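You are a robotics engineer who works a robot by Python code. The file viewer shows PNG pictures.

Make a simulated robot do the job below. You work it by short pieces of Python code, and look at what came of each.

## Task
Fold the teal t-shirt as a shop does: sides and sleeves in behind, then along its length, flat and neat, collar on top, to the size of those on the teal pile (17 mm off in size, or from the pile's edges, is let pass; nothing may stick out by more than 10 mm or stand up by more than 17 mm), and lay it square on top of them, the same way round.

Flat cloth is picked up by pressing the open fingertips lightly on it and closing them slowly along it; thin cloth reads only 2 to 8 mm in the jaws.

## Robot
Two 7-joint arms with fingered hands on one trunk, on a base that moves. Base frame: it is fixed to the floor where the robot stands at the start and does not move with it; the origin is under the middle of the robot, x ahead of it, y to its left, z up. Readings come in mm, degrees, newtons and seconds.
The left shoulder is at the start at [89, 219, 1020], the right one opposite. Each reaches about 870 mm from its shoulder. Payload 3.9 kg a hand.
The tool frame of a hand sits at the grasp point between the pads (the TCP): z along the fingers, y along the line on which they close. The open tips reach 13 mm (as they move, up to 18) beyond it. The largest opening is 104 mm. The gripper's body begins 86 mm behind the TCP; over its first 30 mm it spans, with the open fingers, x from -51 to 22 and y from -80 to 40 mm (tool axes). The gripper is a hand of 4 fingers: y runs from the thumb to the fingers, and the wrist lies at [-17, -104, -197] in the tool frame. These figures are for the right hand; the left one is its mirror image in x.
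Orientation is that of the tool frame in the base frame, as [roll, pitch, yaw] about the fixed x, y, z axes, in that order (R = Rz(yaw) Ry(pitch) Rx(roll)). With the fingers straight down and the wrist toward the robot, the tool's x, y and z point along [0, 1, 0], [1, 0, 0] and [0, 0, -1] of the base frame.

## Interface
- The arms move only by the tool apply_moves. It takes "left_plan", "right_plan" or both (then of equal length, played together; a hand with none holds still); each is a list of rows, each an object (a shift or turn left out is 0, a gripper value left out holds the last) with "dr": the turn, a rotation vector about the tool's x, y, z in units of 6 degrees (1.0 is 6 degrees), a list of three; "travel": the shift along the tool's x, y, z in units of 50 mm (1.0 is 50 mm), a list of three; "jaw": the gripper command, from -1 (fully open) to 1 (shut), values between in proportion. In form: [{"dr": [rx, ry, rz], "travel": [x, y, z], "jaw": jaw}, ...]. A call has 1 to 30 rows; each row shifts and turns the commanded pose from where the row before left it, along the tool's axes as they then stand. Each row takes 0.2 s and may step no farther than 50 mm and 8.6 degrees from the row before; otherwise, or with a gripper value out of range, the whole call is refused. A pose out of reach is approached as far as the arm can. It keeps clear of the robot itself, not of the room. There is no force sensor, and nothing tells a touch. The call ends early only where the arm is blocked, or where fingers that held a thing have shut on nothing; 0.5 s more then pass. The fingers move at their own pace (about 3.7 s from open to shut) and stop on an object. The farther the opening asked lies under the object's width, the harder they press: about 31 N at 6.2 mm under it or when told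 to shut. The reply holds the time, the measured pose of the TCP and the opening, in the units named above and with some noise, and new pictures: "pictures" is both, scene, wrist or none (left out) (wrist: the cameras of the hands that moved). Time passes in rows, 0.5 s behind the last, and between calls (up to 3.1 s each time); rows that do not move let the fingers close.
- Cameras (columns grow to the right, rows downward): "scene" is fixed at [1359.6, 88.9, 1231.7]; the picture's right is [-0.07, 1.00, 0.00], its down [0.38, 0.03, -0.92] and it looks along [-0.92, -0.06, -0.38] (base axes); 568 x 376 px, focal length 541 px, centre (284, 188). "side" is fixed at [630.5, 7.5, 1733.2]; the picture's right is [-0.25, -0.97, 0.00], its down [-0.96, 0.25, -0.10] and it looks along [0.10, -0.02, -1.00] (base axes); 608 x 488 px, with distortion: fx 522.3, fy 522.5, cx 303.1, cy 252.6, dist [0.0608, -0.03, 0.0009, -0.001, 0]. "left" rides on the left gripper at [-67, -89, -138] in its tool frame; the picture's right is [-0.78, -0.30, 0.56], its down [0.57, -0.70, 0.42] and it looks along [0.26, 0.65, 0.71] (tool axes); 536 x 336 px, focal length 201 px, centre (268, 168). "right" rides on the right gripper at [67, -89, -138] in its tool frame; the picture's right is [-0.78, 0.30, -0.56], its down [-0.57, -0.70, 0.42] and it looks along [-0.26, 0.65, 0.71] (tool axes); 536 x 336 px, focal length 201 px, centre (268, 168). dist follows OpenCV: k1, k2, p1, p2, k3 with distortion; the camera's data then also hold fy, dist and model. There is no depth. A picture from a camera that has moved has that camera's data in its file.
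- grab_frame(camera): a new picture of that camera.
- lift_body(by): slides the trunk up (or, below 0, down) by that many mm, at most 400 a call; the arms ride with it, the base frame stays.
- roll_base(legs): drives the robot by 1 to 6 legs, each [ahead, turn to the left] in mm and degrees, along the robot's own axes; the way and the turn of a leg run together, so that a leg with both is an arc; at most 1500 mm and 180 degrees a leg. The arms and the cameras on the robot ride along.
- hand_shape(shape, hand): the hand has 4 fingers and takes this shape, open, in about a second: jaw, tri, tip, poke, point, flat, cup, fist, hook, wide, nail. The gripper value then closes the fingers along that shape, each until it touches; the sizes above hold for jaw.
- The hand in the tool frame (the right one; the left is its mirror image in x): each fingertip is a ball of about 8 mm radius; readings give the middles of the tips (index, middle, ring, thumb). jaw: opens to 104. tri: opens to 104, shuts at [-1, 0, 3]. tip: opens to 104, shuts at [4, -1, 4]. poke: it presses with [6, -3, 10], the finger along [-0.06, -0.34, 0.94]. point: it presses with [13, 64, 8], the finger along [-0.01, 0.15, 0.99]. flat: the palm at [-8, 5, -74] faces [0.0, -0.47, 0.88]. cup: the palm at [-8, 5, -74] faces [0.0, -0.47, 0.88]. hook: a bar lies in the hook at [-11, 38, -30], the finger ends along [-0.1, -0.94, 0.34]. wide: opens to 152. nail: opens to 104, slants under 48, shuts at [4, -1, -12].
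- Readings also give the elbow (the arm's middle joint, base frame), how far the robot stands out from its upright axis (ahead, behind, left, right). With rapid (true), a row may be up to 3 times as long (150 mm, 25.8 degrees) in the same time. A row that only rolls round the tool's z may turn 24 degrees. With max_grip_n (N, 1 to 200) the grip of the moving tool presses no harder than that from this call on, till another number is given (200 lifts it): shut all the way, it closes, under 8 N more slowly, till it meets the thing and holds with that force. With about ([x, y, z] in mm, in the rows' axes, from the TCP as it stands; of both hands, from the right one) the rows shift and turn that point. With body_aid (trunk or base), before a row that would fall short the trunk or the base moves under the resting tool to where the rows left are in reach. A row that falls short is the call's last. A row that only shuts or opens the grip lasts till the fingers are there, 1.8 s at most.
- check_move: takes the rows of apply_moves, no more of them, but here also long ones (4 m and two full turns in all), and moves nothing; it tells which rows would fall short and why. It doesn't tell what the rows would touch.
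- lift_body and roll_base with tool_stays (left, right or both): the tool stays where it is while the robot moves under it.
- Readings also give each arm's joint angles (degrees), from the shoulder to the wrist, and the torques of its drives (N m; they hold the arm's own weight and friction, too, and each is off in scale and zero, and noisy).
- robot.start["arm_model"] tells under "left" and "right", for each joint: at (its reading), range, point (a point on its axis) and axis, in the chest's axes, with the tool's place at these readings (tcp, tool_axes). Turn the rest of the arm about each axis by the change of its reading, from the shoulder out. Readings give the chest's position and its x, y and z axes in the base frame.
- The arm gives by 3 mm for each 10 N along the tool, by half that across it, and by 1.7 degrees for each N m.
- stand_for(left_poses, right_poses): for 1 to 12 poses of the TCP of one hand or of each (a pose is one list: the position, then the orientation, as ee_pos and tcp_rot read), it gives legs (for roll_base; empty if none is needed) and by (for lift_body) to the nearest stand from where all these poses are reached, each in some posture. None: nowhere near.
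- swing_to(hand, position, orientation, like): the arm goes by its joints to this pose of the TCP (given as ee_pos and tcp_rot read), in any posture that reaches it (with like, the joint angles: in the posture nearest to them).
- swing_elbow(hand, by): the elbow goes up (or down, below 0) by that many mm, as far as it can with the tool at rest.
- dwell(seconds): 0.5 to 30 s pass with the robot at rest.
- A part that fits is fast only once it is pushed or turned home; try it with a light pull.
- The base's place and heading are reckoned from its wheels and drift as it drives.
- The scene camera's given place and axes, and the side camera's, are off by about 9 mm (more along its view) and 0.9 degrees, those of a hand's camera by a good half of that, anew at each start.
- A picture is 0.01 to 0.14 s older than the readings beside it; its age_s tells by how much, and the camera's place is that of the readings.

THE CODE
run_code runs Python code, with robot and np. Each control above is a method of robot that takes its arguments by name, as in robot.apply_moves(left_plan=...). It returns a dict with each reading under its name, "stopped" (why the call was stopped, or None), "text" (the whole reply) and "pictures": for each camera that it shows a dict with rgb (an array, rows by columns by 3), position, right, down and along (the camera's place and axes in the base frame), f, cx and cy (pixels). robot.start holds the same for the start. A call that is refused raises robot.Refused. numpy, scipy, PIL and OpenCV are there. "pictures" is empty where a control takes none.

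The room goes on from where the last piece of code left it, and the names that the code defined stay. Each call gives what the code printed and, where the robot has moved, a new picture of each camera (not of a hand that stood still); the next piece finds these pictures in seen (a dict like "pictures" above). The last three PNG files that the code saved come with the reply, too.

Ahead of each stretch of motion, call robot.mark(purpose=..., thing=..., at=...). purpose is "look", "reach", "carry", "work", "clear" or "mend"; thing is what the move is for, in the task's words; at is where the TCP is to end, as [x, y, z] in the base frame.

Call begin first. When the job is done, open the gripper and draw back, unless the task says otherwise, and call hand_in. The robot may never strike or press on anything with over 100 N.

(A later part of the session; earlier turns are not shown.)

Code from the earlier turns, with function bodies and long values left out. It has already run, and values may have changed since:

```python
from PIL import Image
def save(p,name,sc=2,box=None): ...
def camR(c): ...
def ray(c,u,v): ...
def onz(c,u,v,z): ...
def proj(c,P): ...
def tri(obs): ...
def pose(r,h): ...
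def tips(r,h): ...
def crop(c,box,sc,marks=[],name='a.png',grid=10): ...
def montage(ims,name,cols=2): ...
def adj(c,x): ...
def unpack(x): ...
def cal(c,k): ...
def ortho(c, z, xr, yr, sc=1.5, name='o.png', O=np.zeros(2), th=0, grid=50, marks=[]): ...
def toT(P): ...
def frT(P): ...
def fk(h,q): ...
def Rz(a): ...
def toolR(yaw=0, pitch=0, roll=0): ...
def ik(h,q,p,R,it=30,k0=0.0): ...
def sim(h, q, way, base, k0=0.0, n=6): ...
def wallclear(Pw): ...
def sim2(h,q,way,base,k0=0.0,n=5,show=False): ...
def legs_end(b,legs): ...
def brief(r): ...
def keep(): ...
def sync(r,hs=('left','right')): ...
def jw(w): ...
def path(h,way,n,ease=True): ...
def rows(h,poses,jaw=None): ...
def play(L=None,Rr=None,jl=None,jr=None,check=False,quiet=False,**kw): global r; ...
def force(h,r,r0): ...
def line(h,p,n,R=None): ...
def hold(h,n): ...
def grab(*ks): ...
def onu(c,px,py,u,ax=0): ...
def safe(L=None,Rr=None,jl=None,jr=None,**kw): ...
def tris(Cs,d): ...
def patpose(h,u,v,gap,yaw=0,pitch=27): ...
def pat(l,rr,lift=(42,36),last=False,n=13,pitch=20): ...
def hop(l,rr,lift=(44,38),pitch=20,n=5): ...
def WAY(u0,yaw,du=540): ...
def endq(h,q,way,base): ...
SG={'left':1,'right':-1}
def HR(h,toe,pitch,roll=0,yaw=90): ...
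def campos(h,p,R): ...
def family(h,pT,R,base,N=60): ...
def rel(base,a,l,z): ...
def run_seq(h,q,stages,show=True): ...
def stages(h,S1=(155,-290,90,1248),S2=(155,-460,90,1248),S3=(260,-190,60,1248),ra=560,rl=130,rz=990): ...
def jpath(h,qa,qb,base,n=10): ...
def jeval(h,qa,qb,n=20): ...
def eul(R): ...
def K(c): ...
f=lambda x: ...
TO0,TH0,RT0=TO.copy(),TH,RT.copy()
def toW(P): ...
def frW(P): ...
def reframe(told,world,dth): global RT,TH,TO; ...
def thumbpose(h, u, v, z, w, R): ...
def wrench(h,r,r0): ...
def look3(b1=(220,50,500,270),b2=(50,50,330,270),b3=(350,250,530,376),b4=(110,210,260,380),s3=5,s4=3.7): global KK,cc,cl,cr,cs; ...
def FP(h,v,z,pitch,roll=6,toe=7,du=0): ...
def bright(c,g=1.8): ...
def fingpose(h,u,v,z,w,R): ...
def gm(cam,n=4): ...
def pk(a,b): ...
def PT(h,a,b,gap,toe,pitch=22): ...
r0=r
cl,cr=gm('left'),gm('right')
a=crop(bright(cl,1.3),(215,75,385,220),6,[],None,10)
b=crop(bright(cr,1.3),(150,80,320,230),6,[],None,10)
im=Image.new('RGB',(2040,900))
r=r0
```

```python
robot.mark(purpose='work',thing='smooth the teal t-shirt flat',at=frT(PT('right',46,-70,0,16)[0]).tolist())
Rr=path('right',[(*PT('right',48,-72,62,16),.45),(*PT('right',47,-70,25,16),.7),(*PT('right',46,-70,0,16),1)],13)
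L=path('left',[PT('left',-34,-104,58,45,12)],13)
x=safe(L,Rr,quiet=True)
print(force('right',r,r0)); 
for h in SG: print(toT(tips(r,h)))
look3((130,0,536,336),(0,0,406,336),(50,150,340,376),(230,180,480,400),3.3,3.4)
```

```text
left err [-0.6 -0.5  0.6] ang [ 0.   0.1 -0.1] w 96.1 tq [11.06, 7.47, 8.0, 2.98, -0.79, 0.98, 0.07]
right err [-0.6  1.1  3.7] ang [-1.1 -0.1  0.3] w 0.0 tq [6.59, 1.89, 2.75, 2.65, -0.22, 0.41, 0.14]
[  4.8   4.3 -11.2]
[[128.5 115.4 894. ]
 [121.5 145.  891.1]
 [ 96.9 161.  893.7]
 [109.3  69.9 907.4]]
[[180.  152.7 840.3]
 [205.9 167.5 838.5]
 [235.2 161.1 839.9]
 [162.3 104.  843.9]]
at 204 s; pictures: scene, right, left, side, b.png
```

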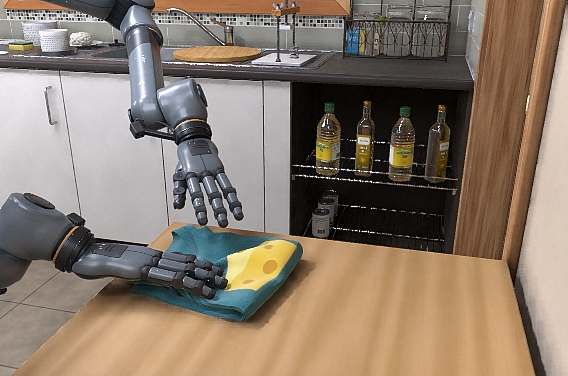

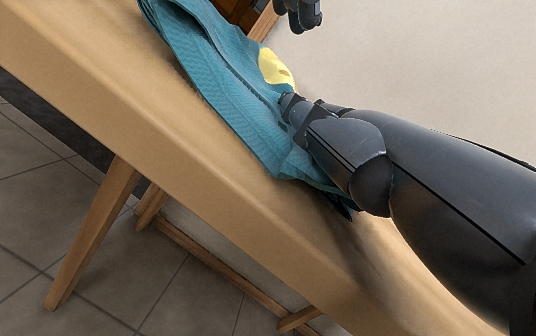

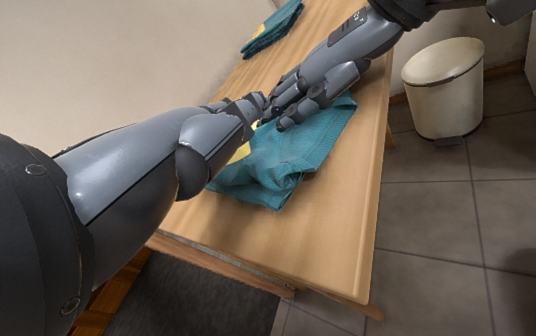

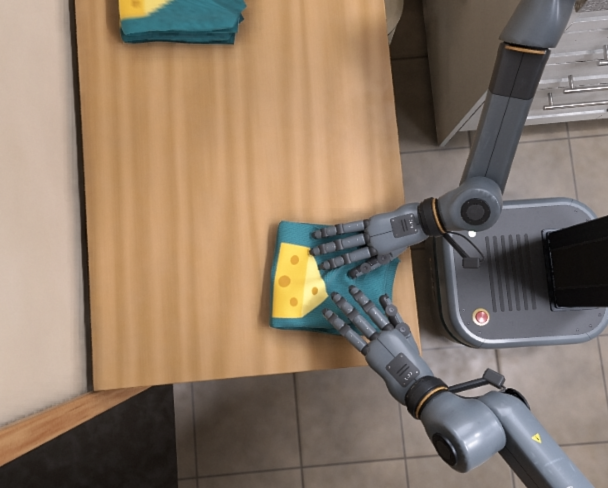

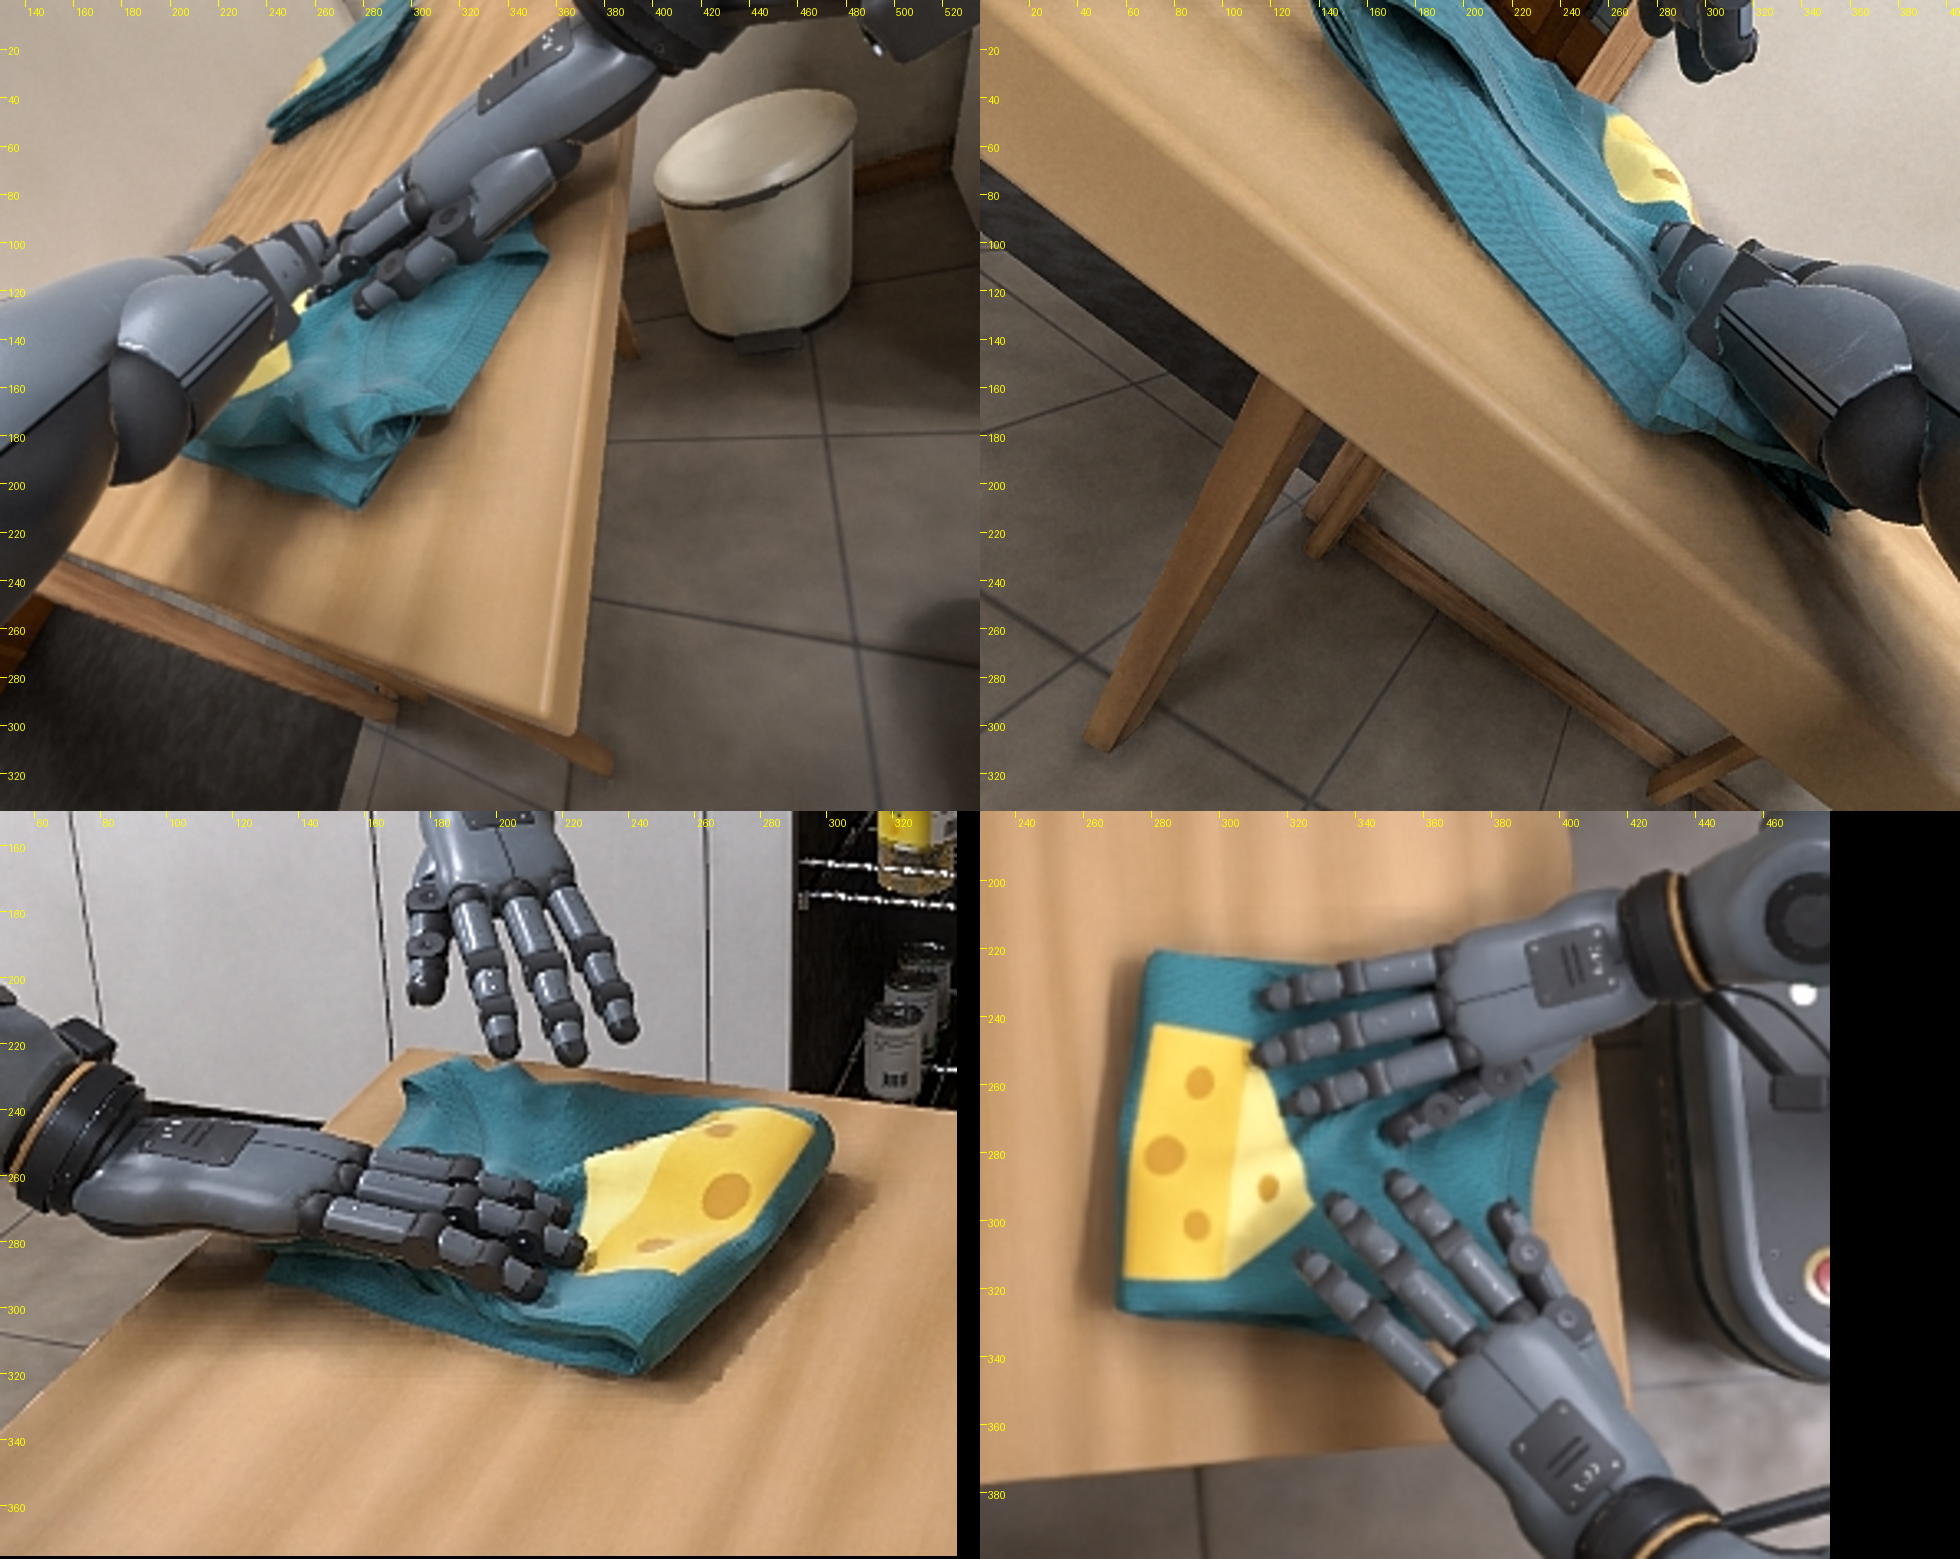

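```python
L=path('left',[(*PT('left',-30,-104,10,45,12),.25),(*PT('left',-60,-135,6,45,12),.55),(*PT('left',-100,-170,5,45,12),.85),(*PT('left',-110,-175,35,45,14),1)],20,ease=False)
x=safe(L[:11],None,quiet=True); print(force('left',r,r0))
look3((130,0,536,336),(0,0,406,336),(50,150,340,376),(230,180,480,400),3.3,3.4)
```

```text
left err [-0.2 -0.1  0.1] ang [-0.1  0.2 -0.1] w 96.1 tq [9.41, 7.77, 6.25, 2.5, -0.45, 0.7, 0.0]
[ 6.2  0.1 -4.3]
at 208 s; pictures: scene, right, left, side, b.png
```

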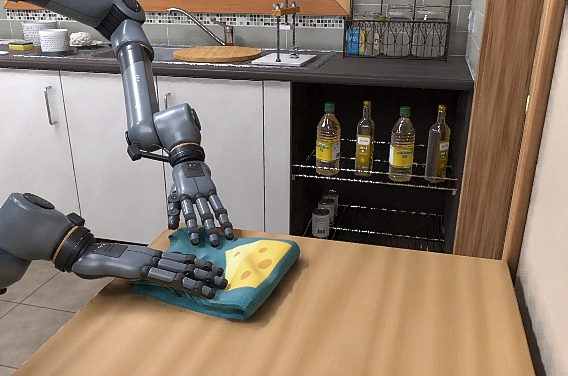

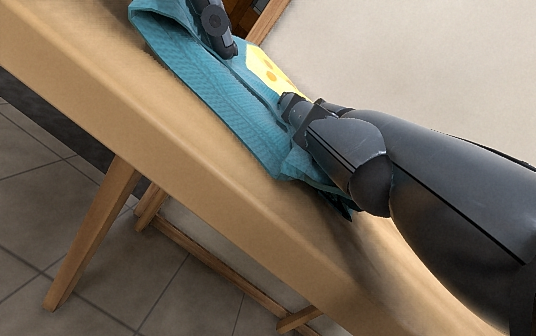

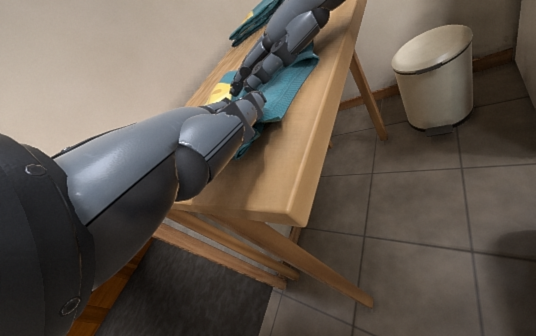

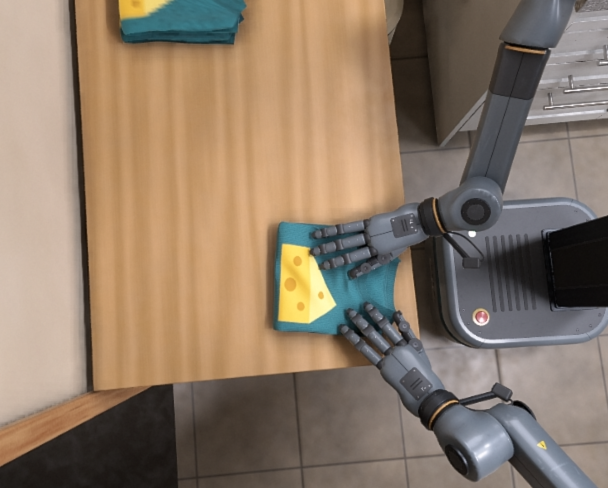

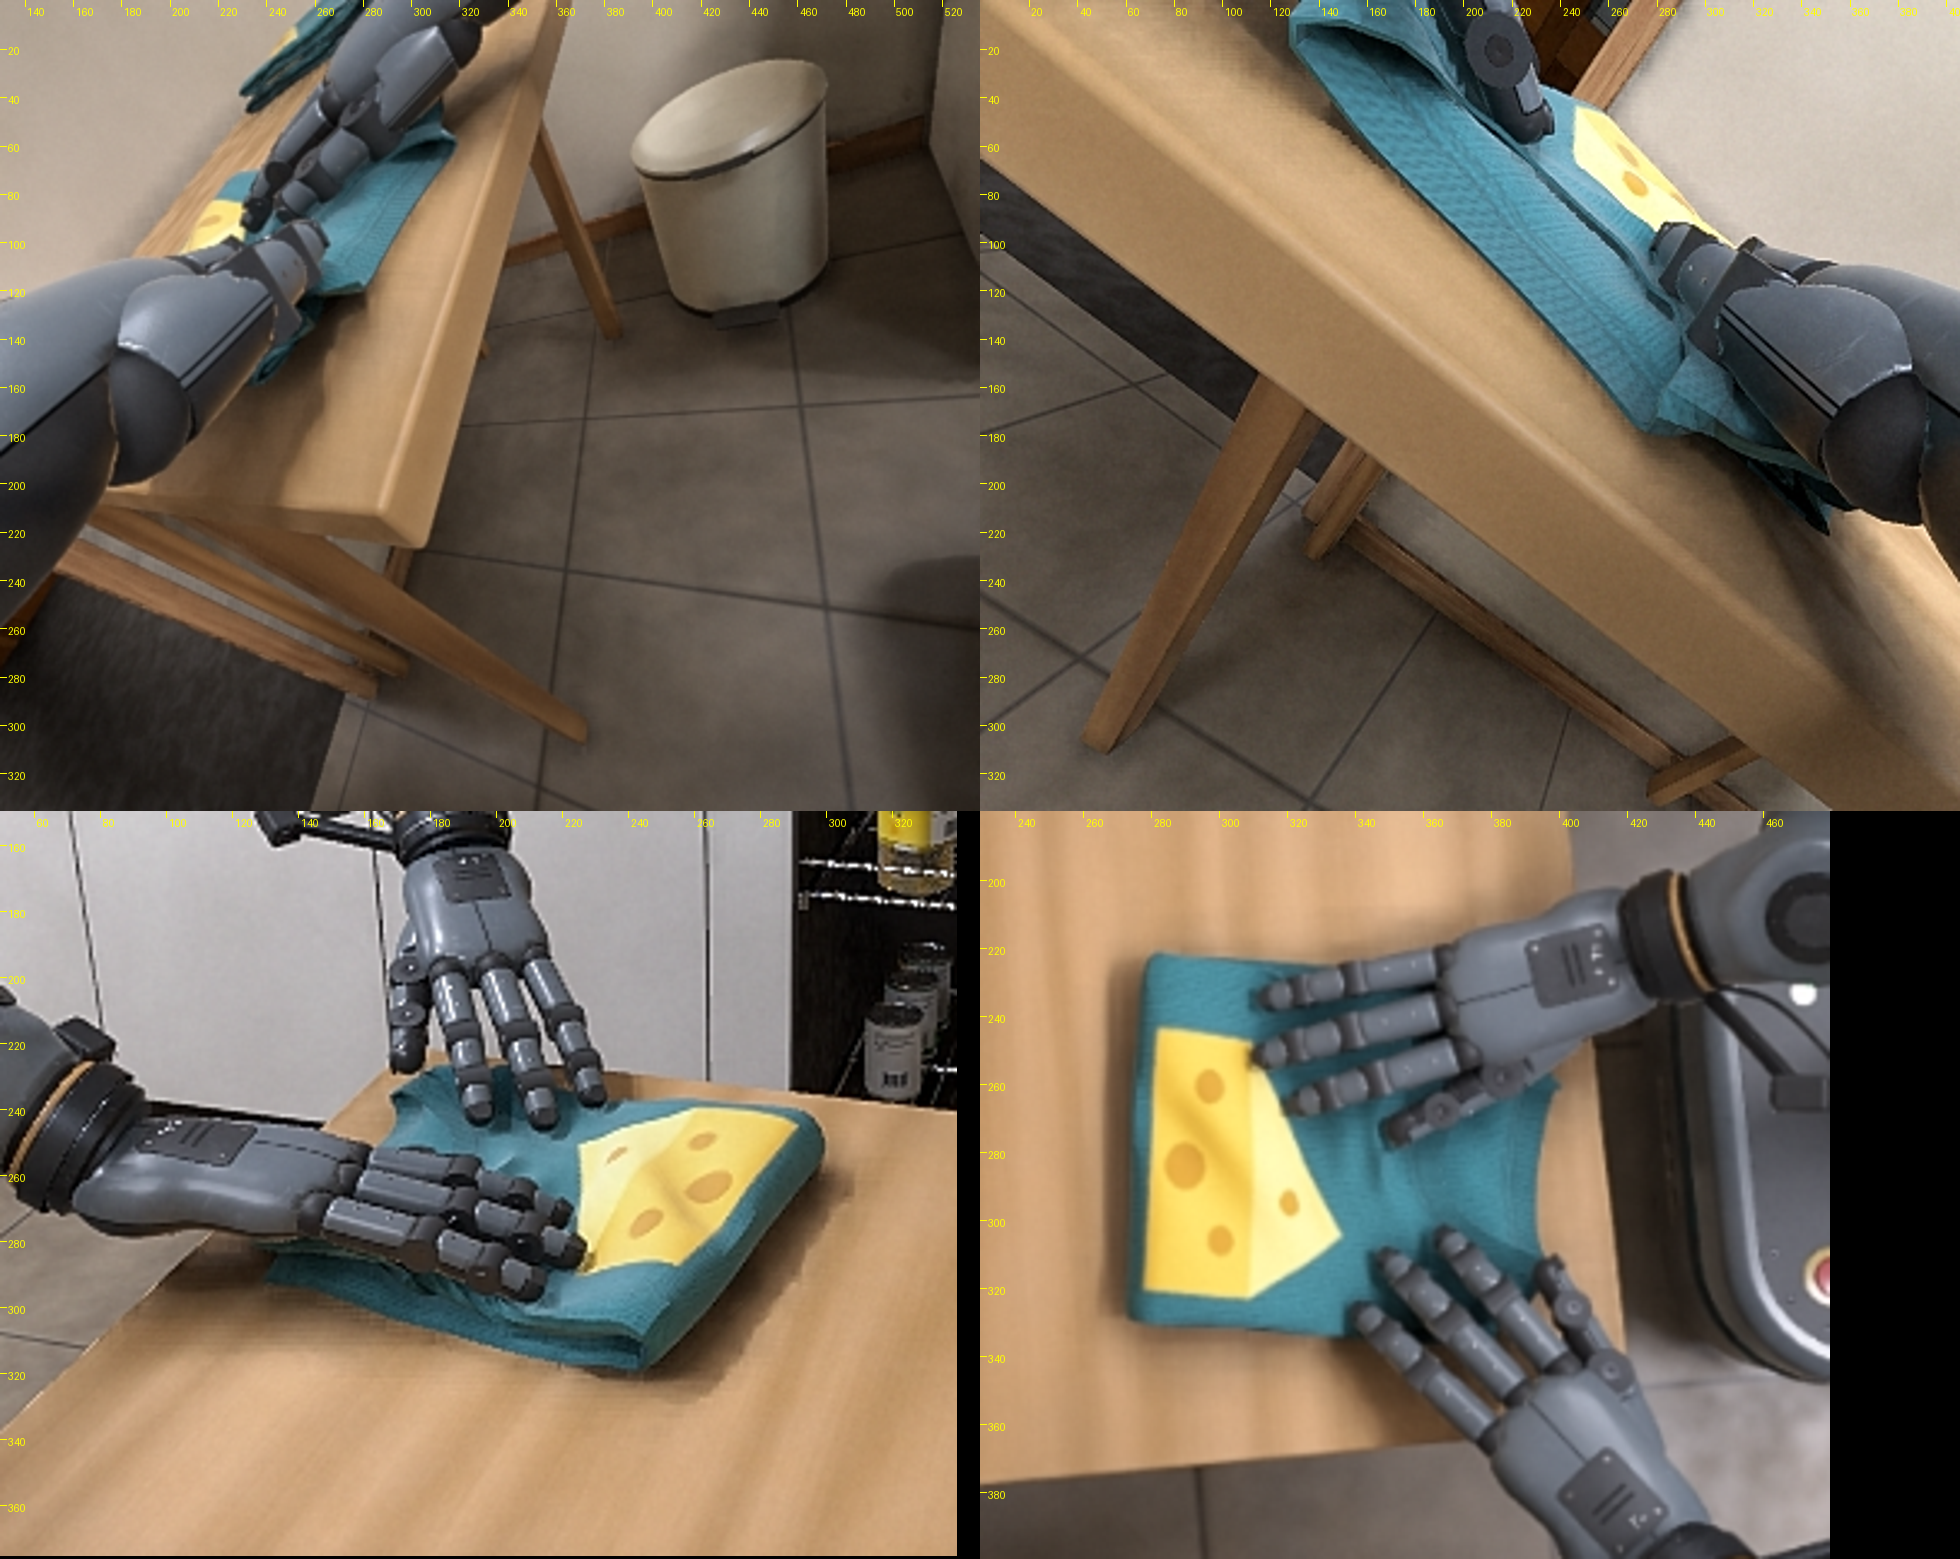

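```python
L=path('left',[(*PT('left',-82,-143,7,45,12),.35),(*PT('left',-104,-150,9,45,12),.65),(*PT('left',-112,-150,50,40,16),1)],10,ease=False)
x=safe(L,None,quiet=True)
look3((130,0,536,336),(0,0,406,336),(50,150,340,376),(230,180,480,400),3.3,3.4)
```

```text
left err [-0.8  0.1 -0.2] ang [ 0.2 -0.2 -0.1] w 0.0 tq [7.47, 8.56, 7.25, 3.2, -0.66, 1.18, -0.02]
at 212 s; pictures: scene, left, side, b.png
```

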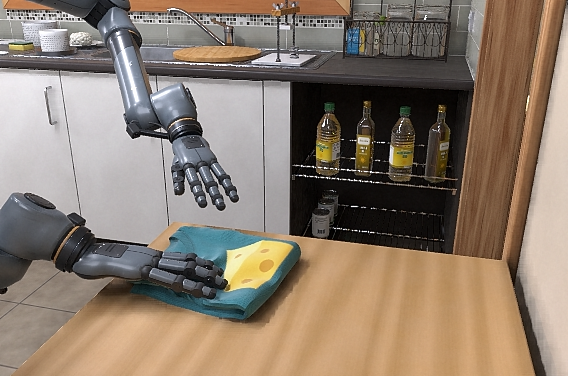

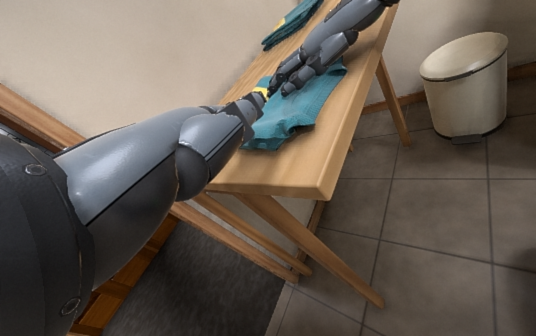

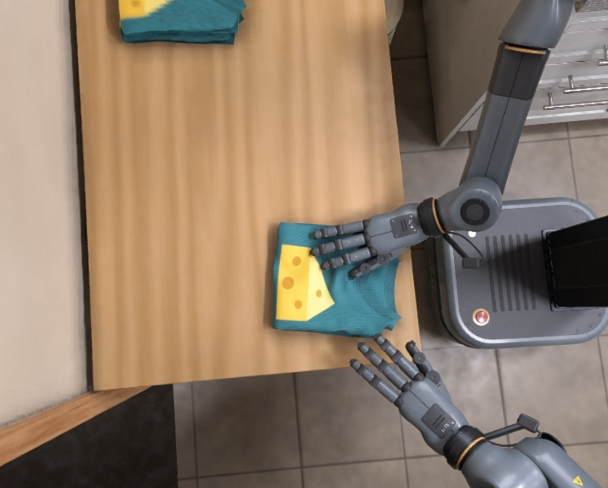

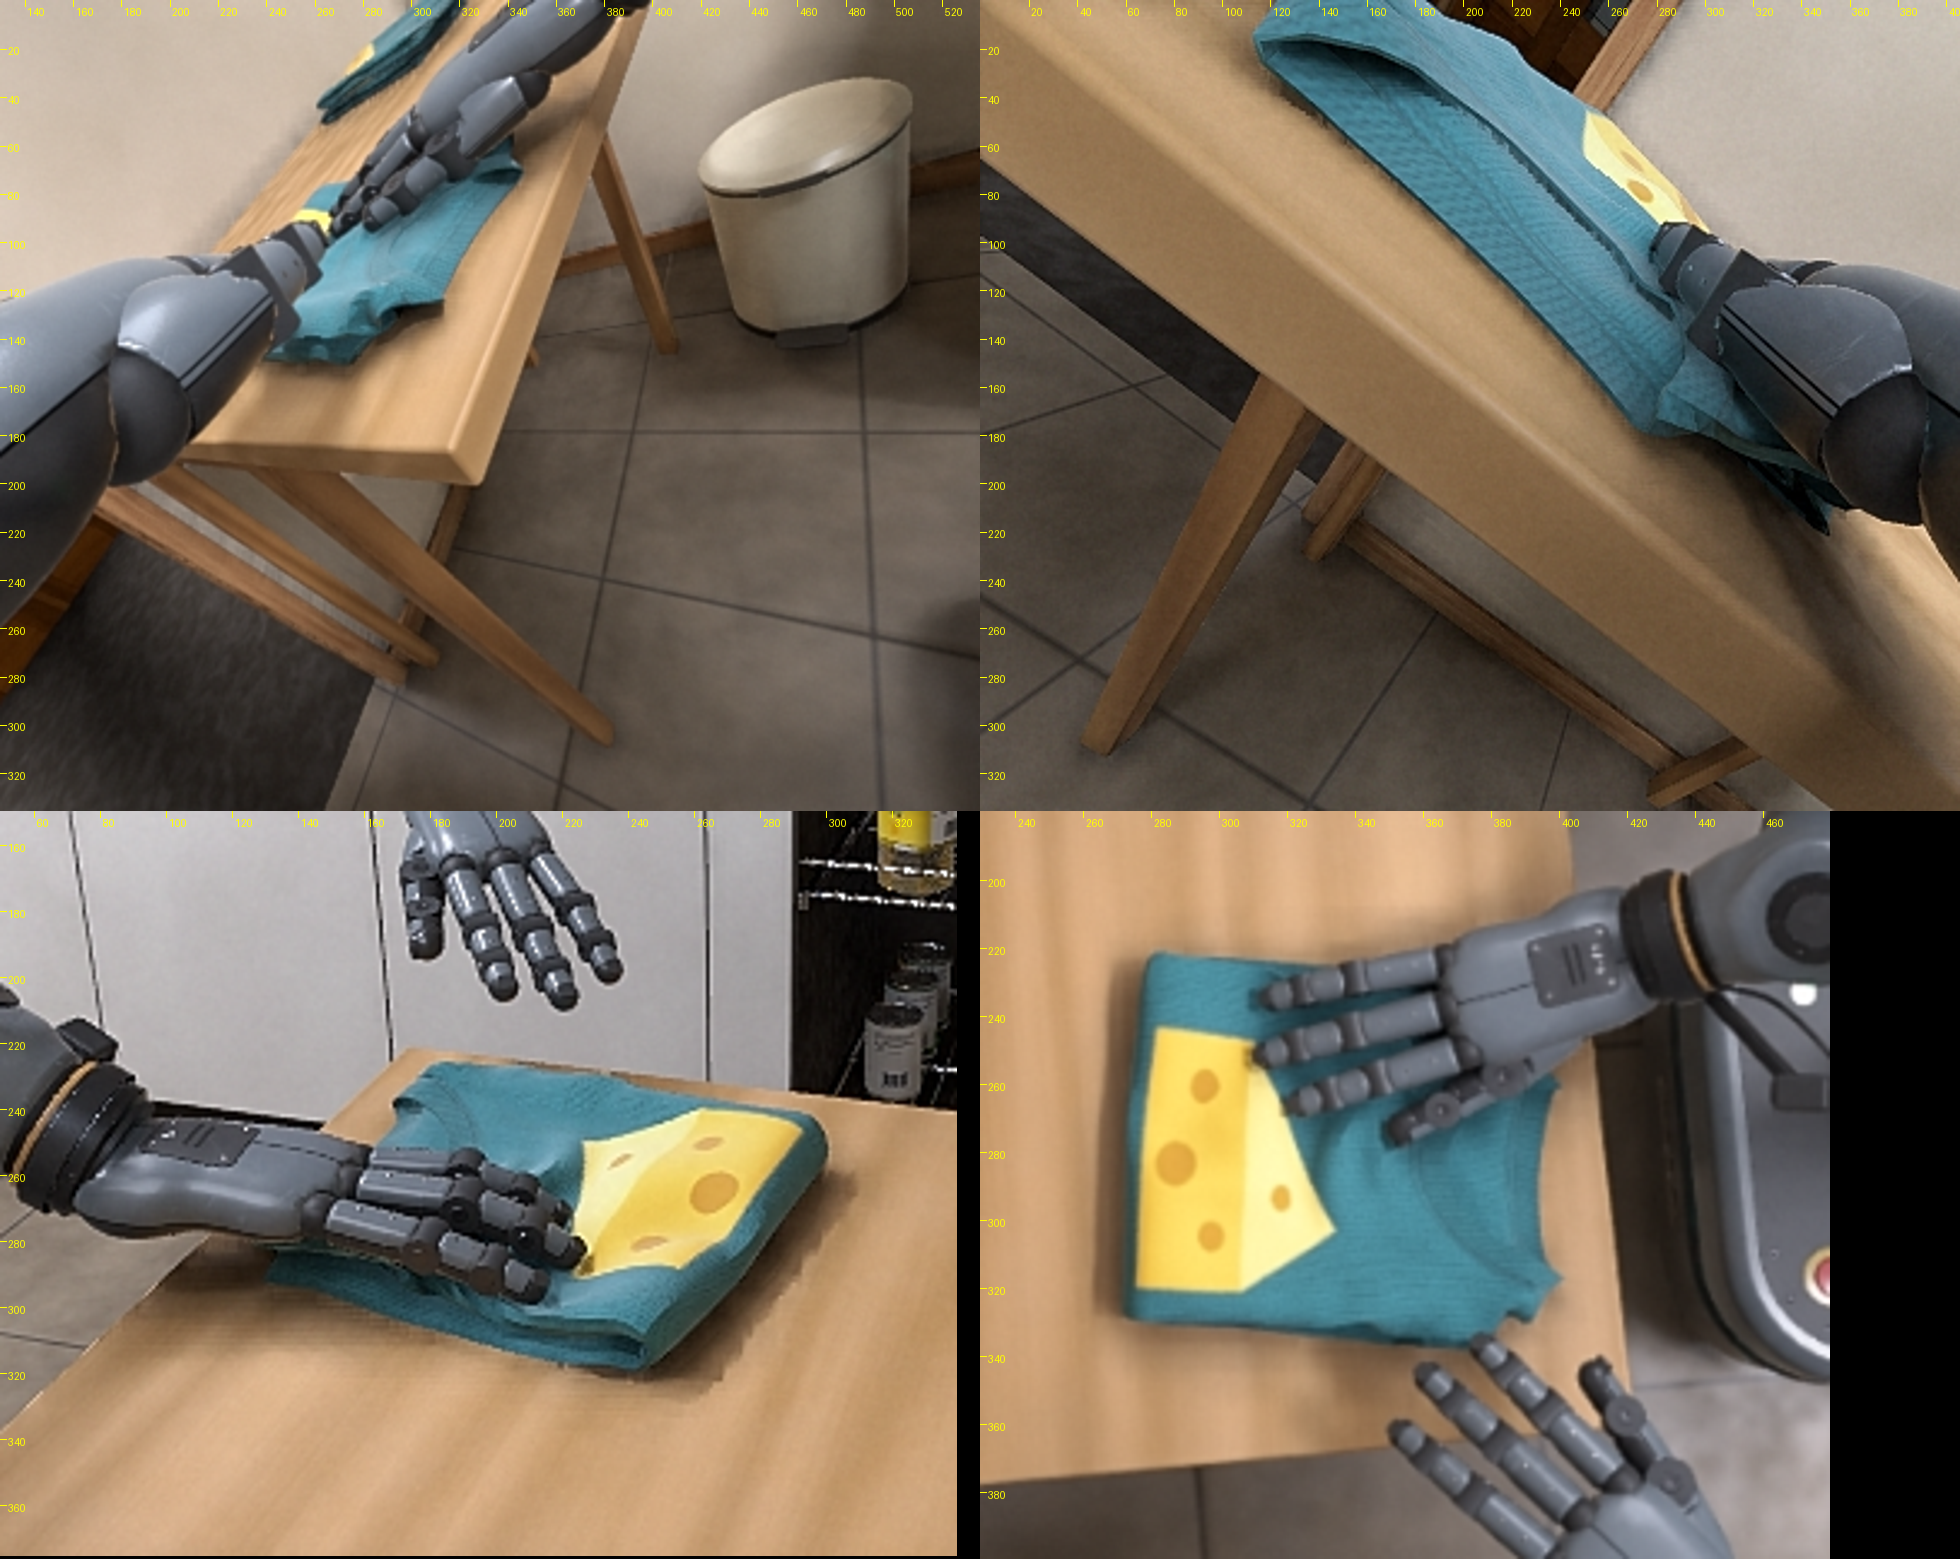

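```python
PK={'F':np.array([168,239.]),'th':-8.5}
robot.mark(purpose='work',thing='pat the teal t-shirt flat',at=frT(PT('left',-56,10,0,16)[0]).tolist())
def W(h,*pts,n=None,ease=False): return path(h,[(*PT(h,*p[:-1]),p[-1]) for p in pts],n,ease)
# left presses the left side while the right pins, then the right hops to the fold
L=W('left',(-58,-94,45,16,22,.55),(-58,-94,14,16,22,.8),(-58,-94,-2,16,22,1),n=10); Rr=hold('right',10)
x=safe(L,Rr,quiet=True); print(force('left',r,r0))
Rr=W('right',(46,-64,38,16,22,.25),(56,10,48,16,22,.6),(57,12,16,16,22,.83),(57,13,-3,16,22,1),n=13)
x=safe(None,Rr,quiet=True); print(force('right',r,r0))
L=W('left',(-58,-88,38,16,22,.25),(-57,8,50,18,22,.6),(-58,11,16,18,22,.83),(-58,13,-3,18,22,1),n=13)
x=safe(L,None,quiet=True); print(force('left',r,r0))
look3((130,0,536,336),(0,0,406,336),(50,150,340,376),(230,180,480,400),3.3,3.4)
```

```text
left err [0.  0.3 2. ] ang [-0.9 -0.  -0.2] w 0.0 tq [3.77, 1.75, 2.22, 5.65, -0.51, 0.41, 0.01]
right err [-0.7  1.1  3.8] ang [-1.  -0.1  0.1] w 96.1 tq [6.83, 2.73, 2.44, 3.26, -0.12, 0.26, 0.11]
[-5.6 -6.6 -2.8]
right err [-0.9 -0.2  5.8] ang [-0.6  0.6  0.2] w 0.0 tq [7.51, 3.5, 1.91, 1.01, -0.01, 0.2, -0.06]
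[ 12.    4.2 -15.8]
left err [-0.1 -0.   2.4] ang [-0.5  0.1 -0. ] w 0.0 tq [8.39, 2.2, 3.46, 5.04, -0.58, 0.36, -0.07]
[ 10.4  -9.4 -10.4]
at 223 s; pictures: scene, right, left, side, b.png
```

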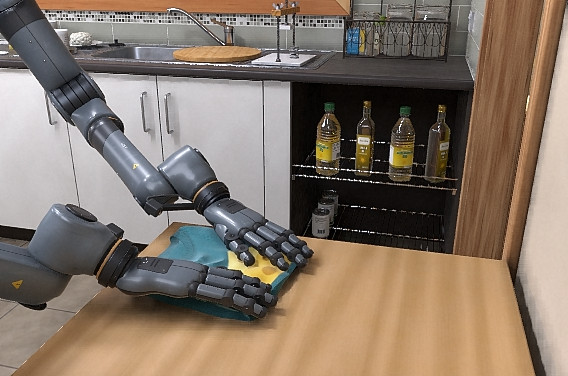

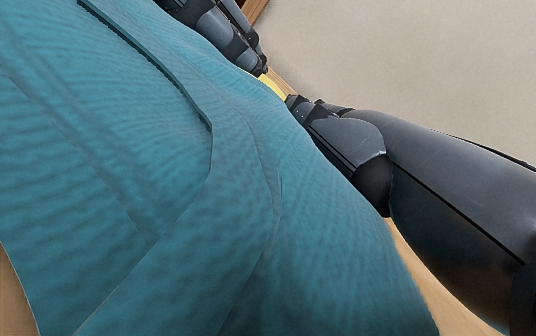

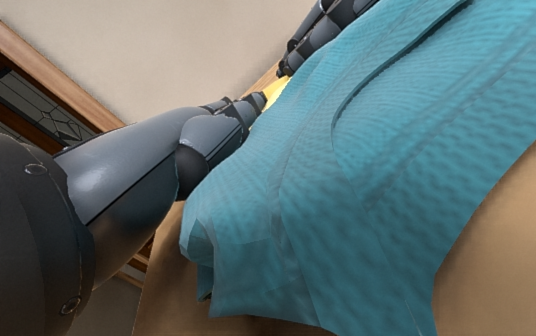

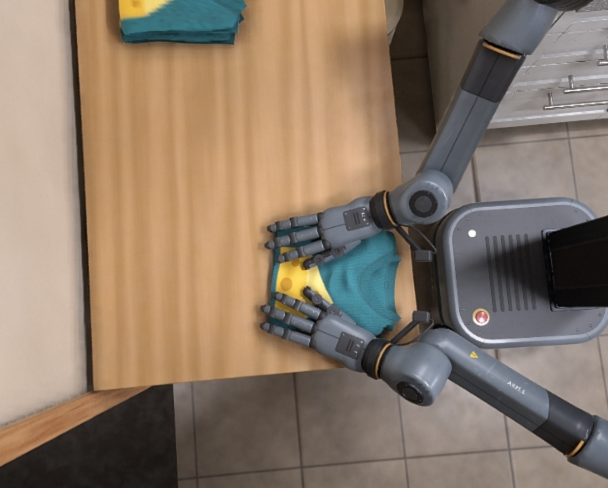

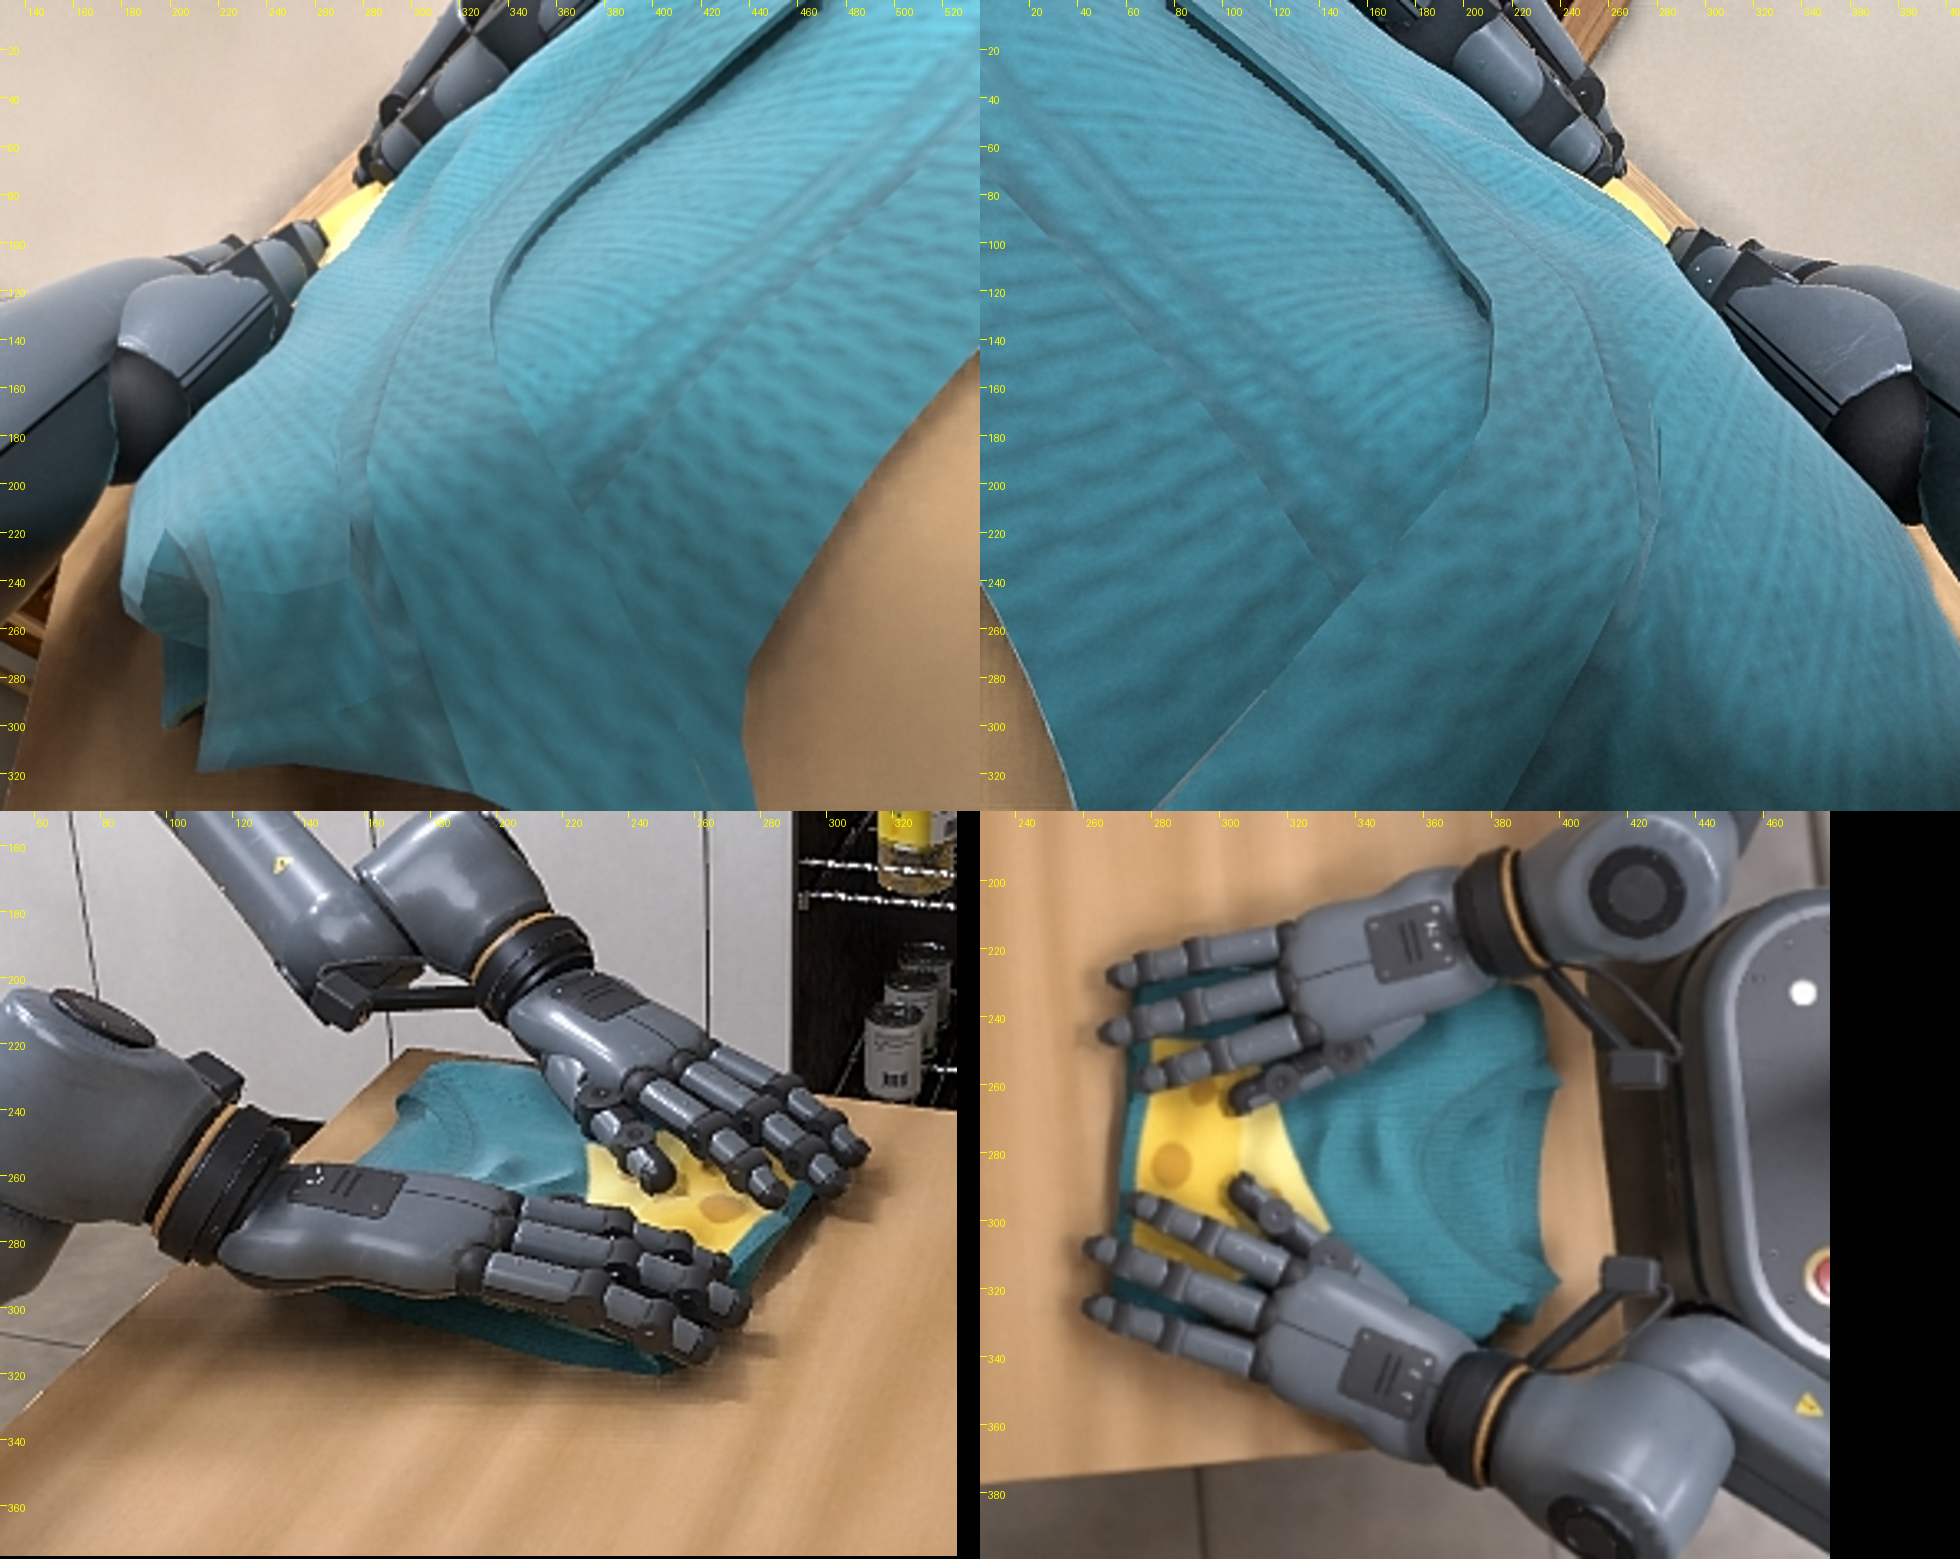

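```python
L=W('left',(-62,10,40,18,22,.25),(-105,-110,62,28,20,.8),(-105,-112,62,28,20,1),n=15)
Rr=W('right',(57,12,36,16,22,.2),(45,10,40,16,22,.4),(8,9,36,18,22,.68),(6,10,14,18,22,.85),(6,10,-2,18,22,1),n=15)
x=safe(L,Rr,quiet=True)
Rr=W('right',(8,6,42,18,22,.25),(62,-165,62,16,18,1),n=11)
L=W('left',(-72,-170,62,20,18,1),n=11)
x=safe(L,Rr,quiet=True)
cs=gm('side'); cc=gm('scene')
ortho(bright(cs,1.2),840,(20,290),(-10,290),3.6,'a.png',TO0,TH0,20)
crop(bright(cc,1.2),(110,210,320,335),7,[],'b.png',10)
```

```text
left err [-0.7 -0.1  0.4] ang [-0.  -0.  -0.2] w 0.0 tq [6.98, 7.27, 6.53, 5.72, -0.78, 1.11, 0.04]
right err [-0.7  0.8  2.7] ang [-0.5  0.2  0.1] w 96.1 tq [9.24, 2.41, 3.42, 2.12, -0.48, 0.07, 0.1]
left err [ 0.  -0.1  0.1] ang [-0.1 -0.1  0. ] w 0.0 tq [3.15, 4.87, 4.38, 7.47, -0.85, 1.09, 0.03]
right err [-0.5 -0.2  0.6] ang [-0.2 -0.   0. ] w 0.0 tq [7.75, 2.08, 4.36, 5.0, -1.54, -0.13, 0.15]
at 230 s; pictures: scene, right, left, side, a.png, b.png
```

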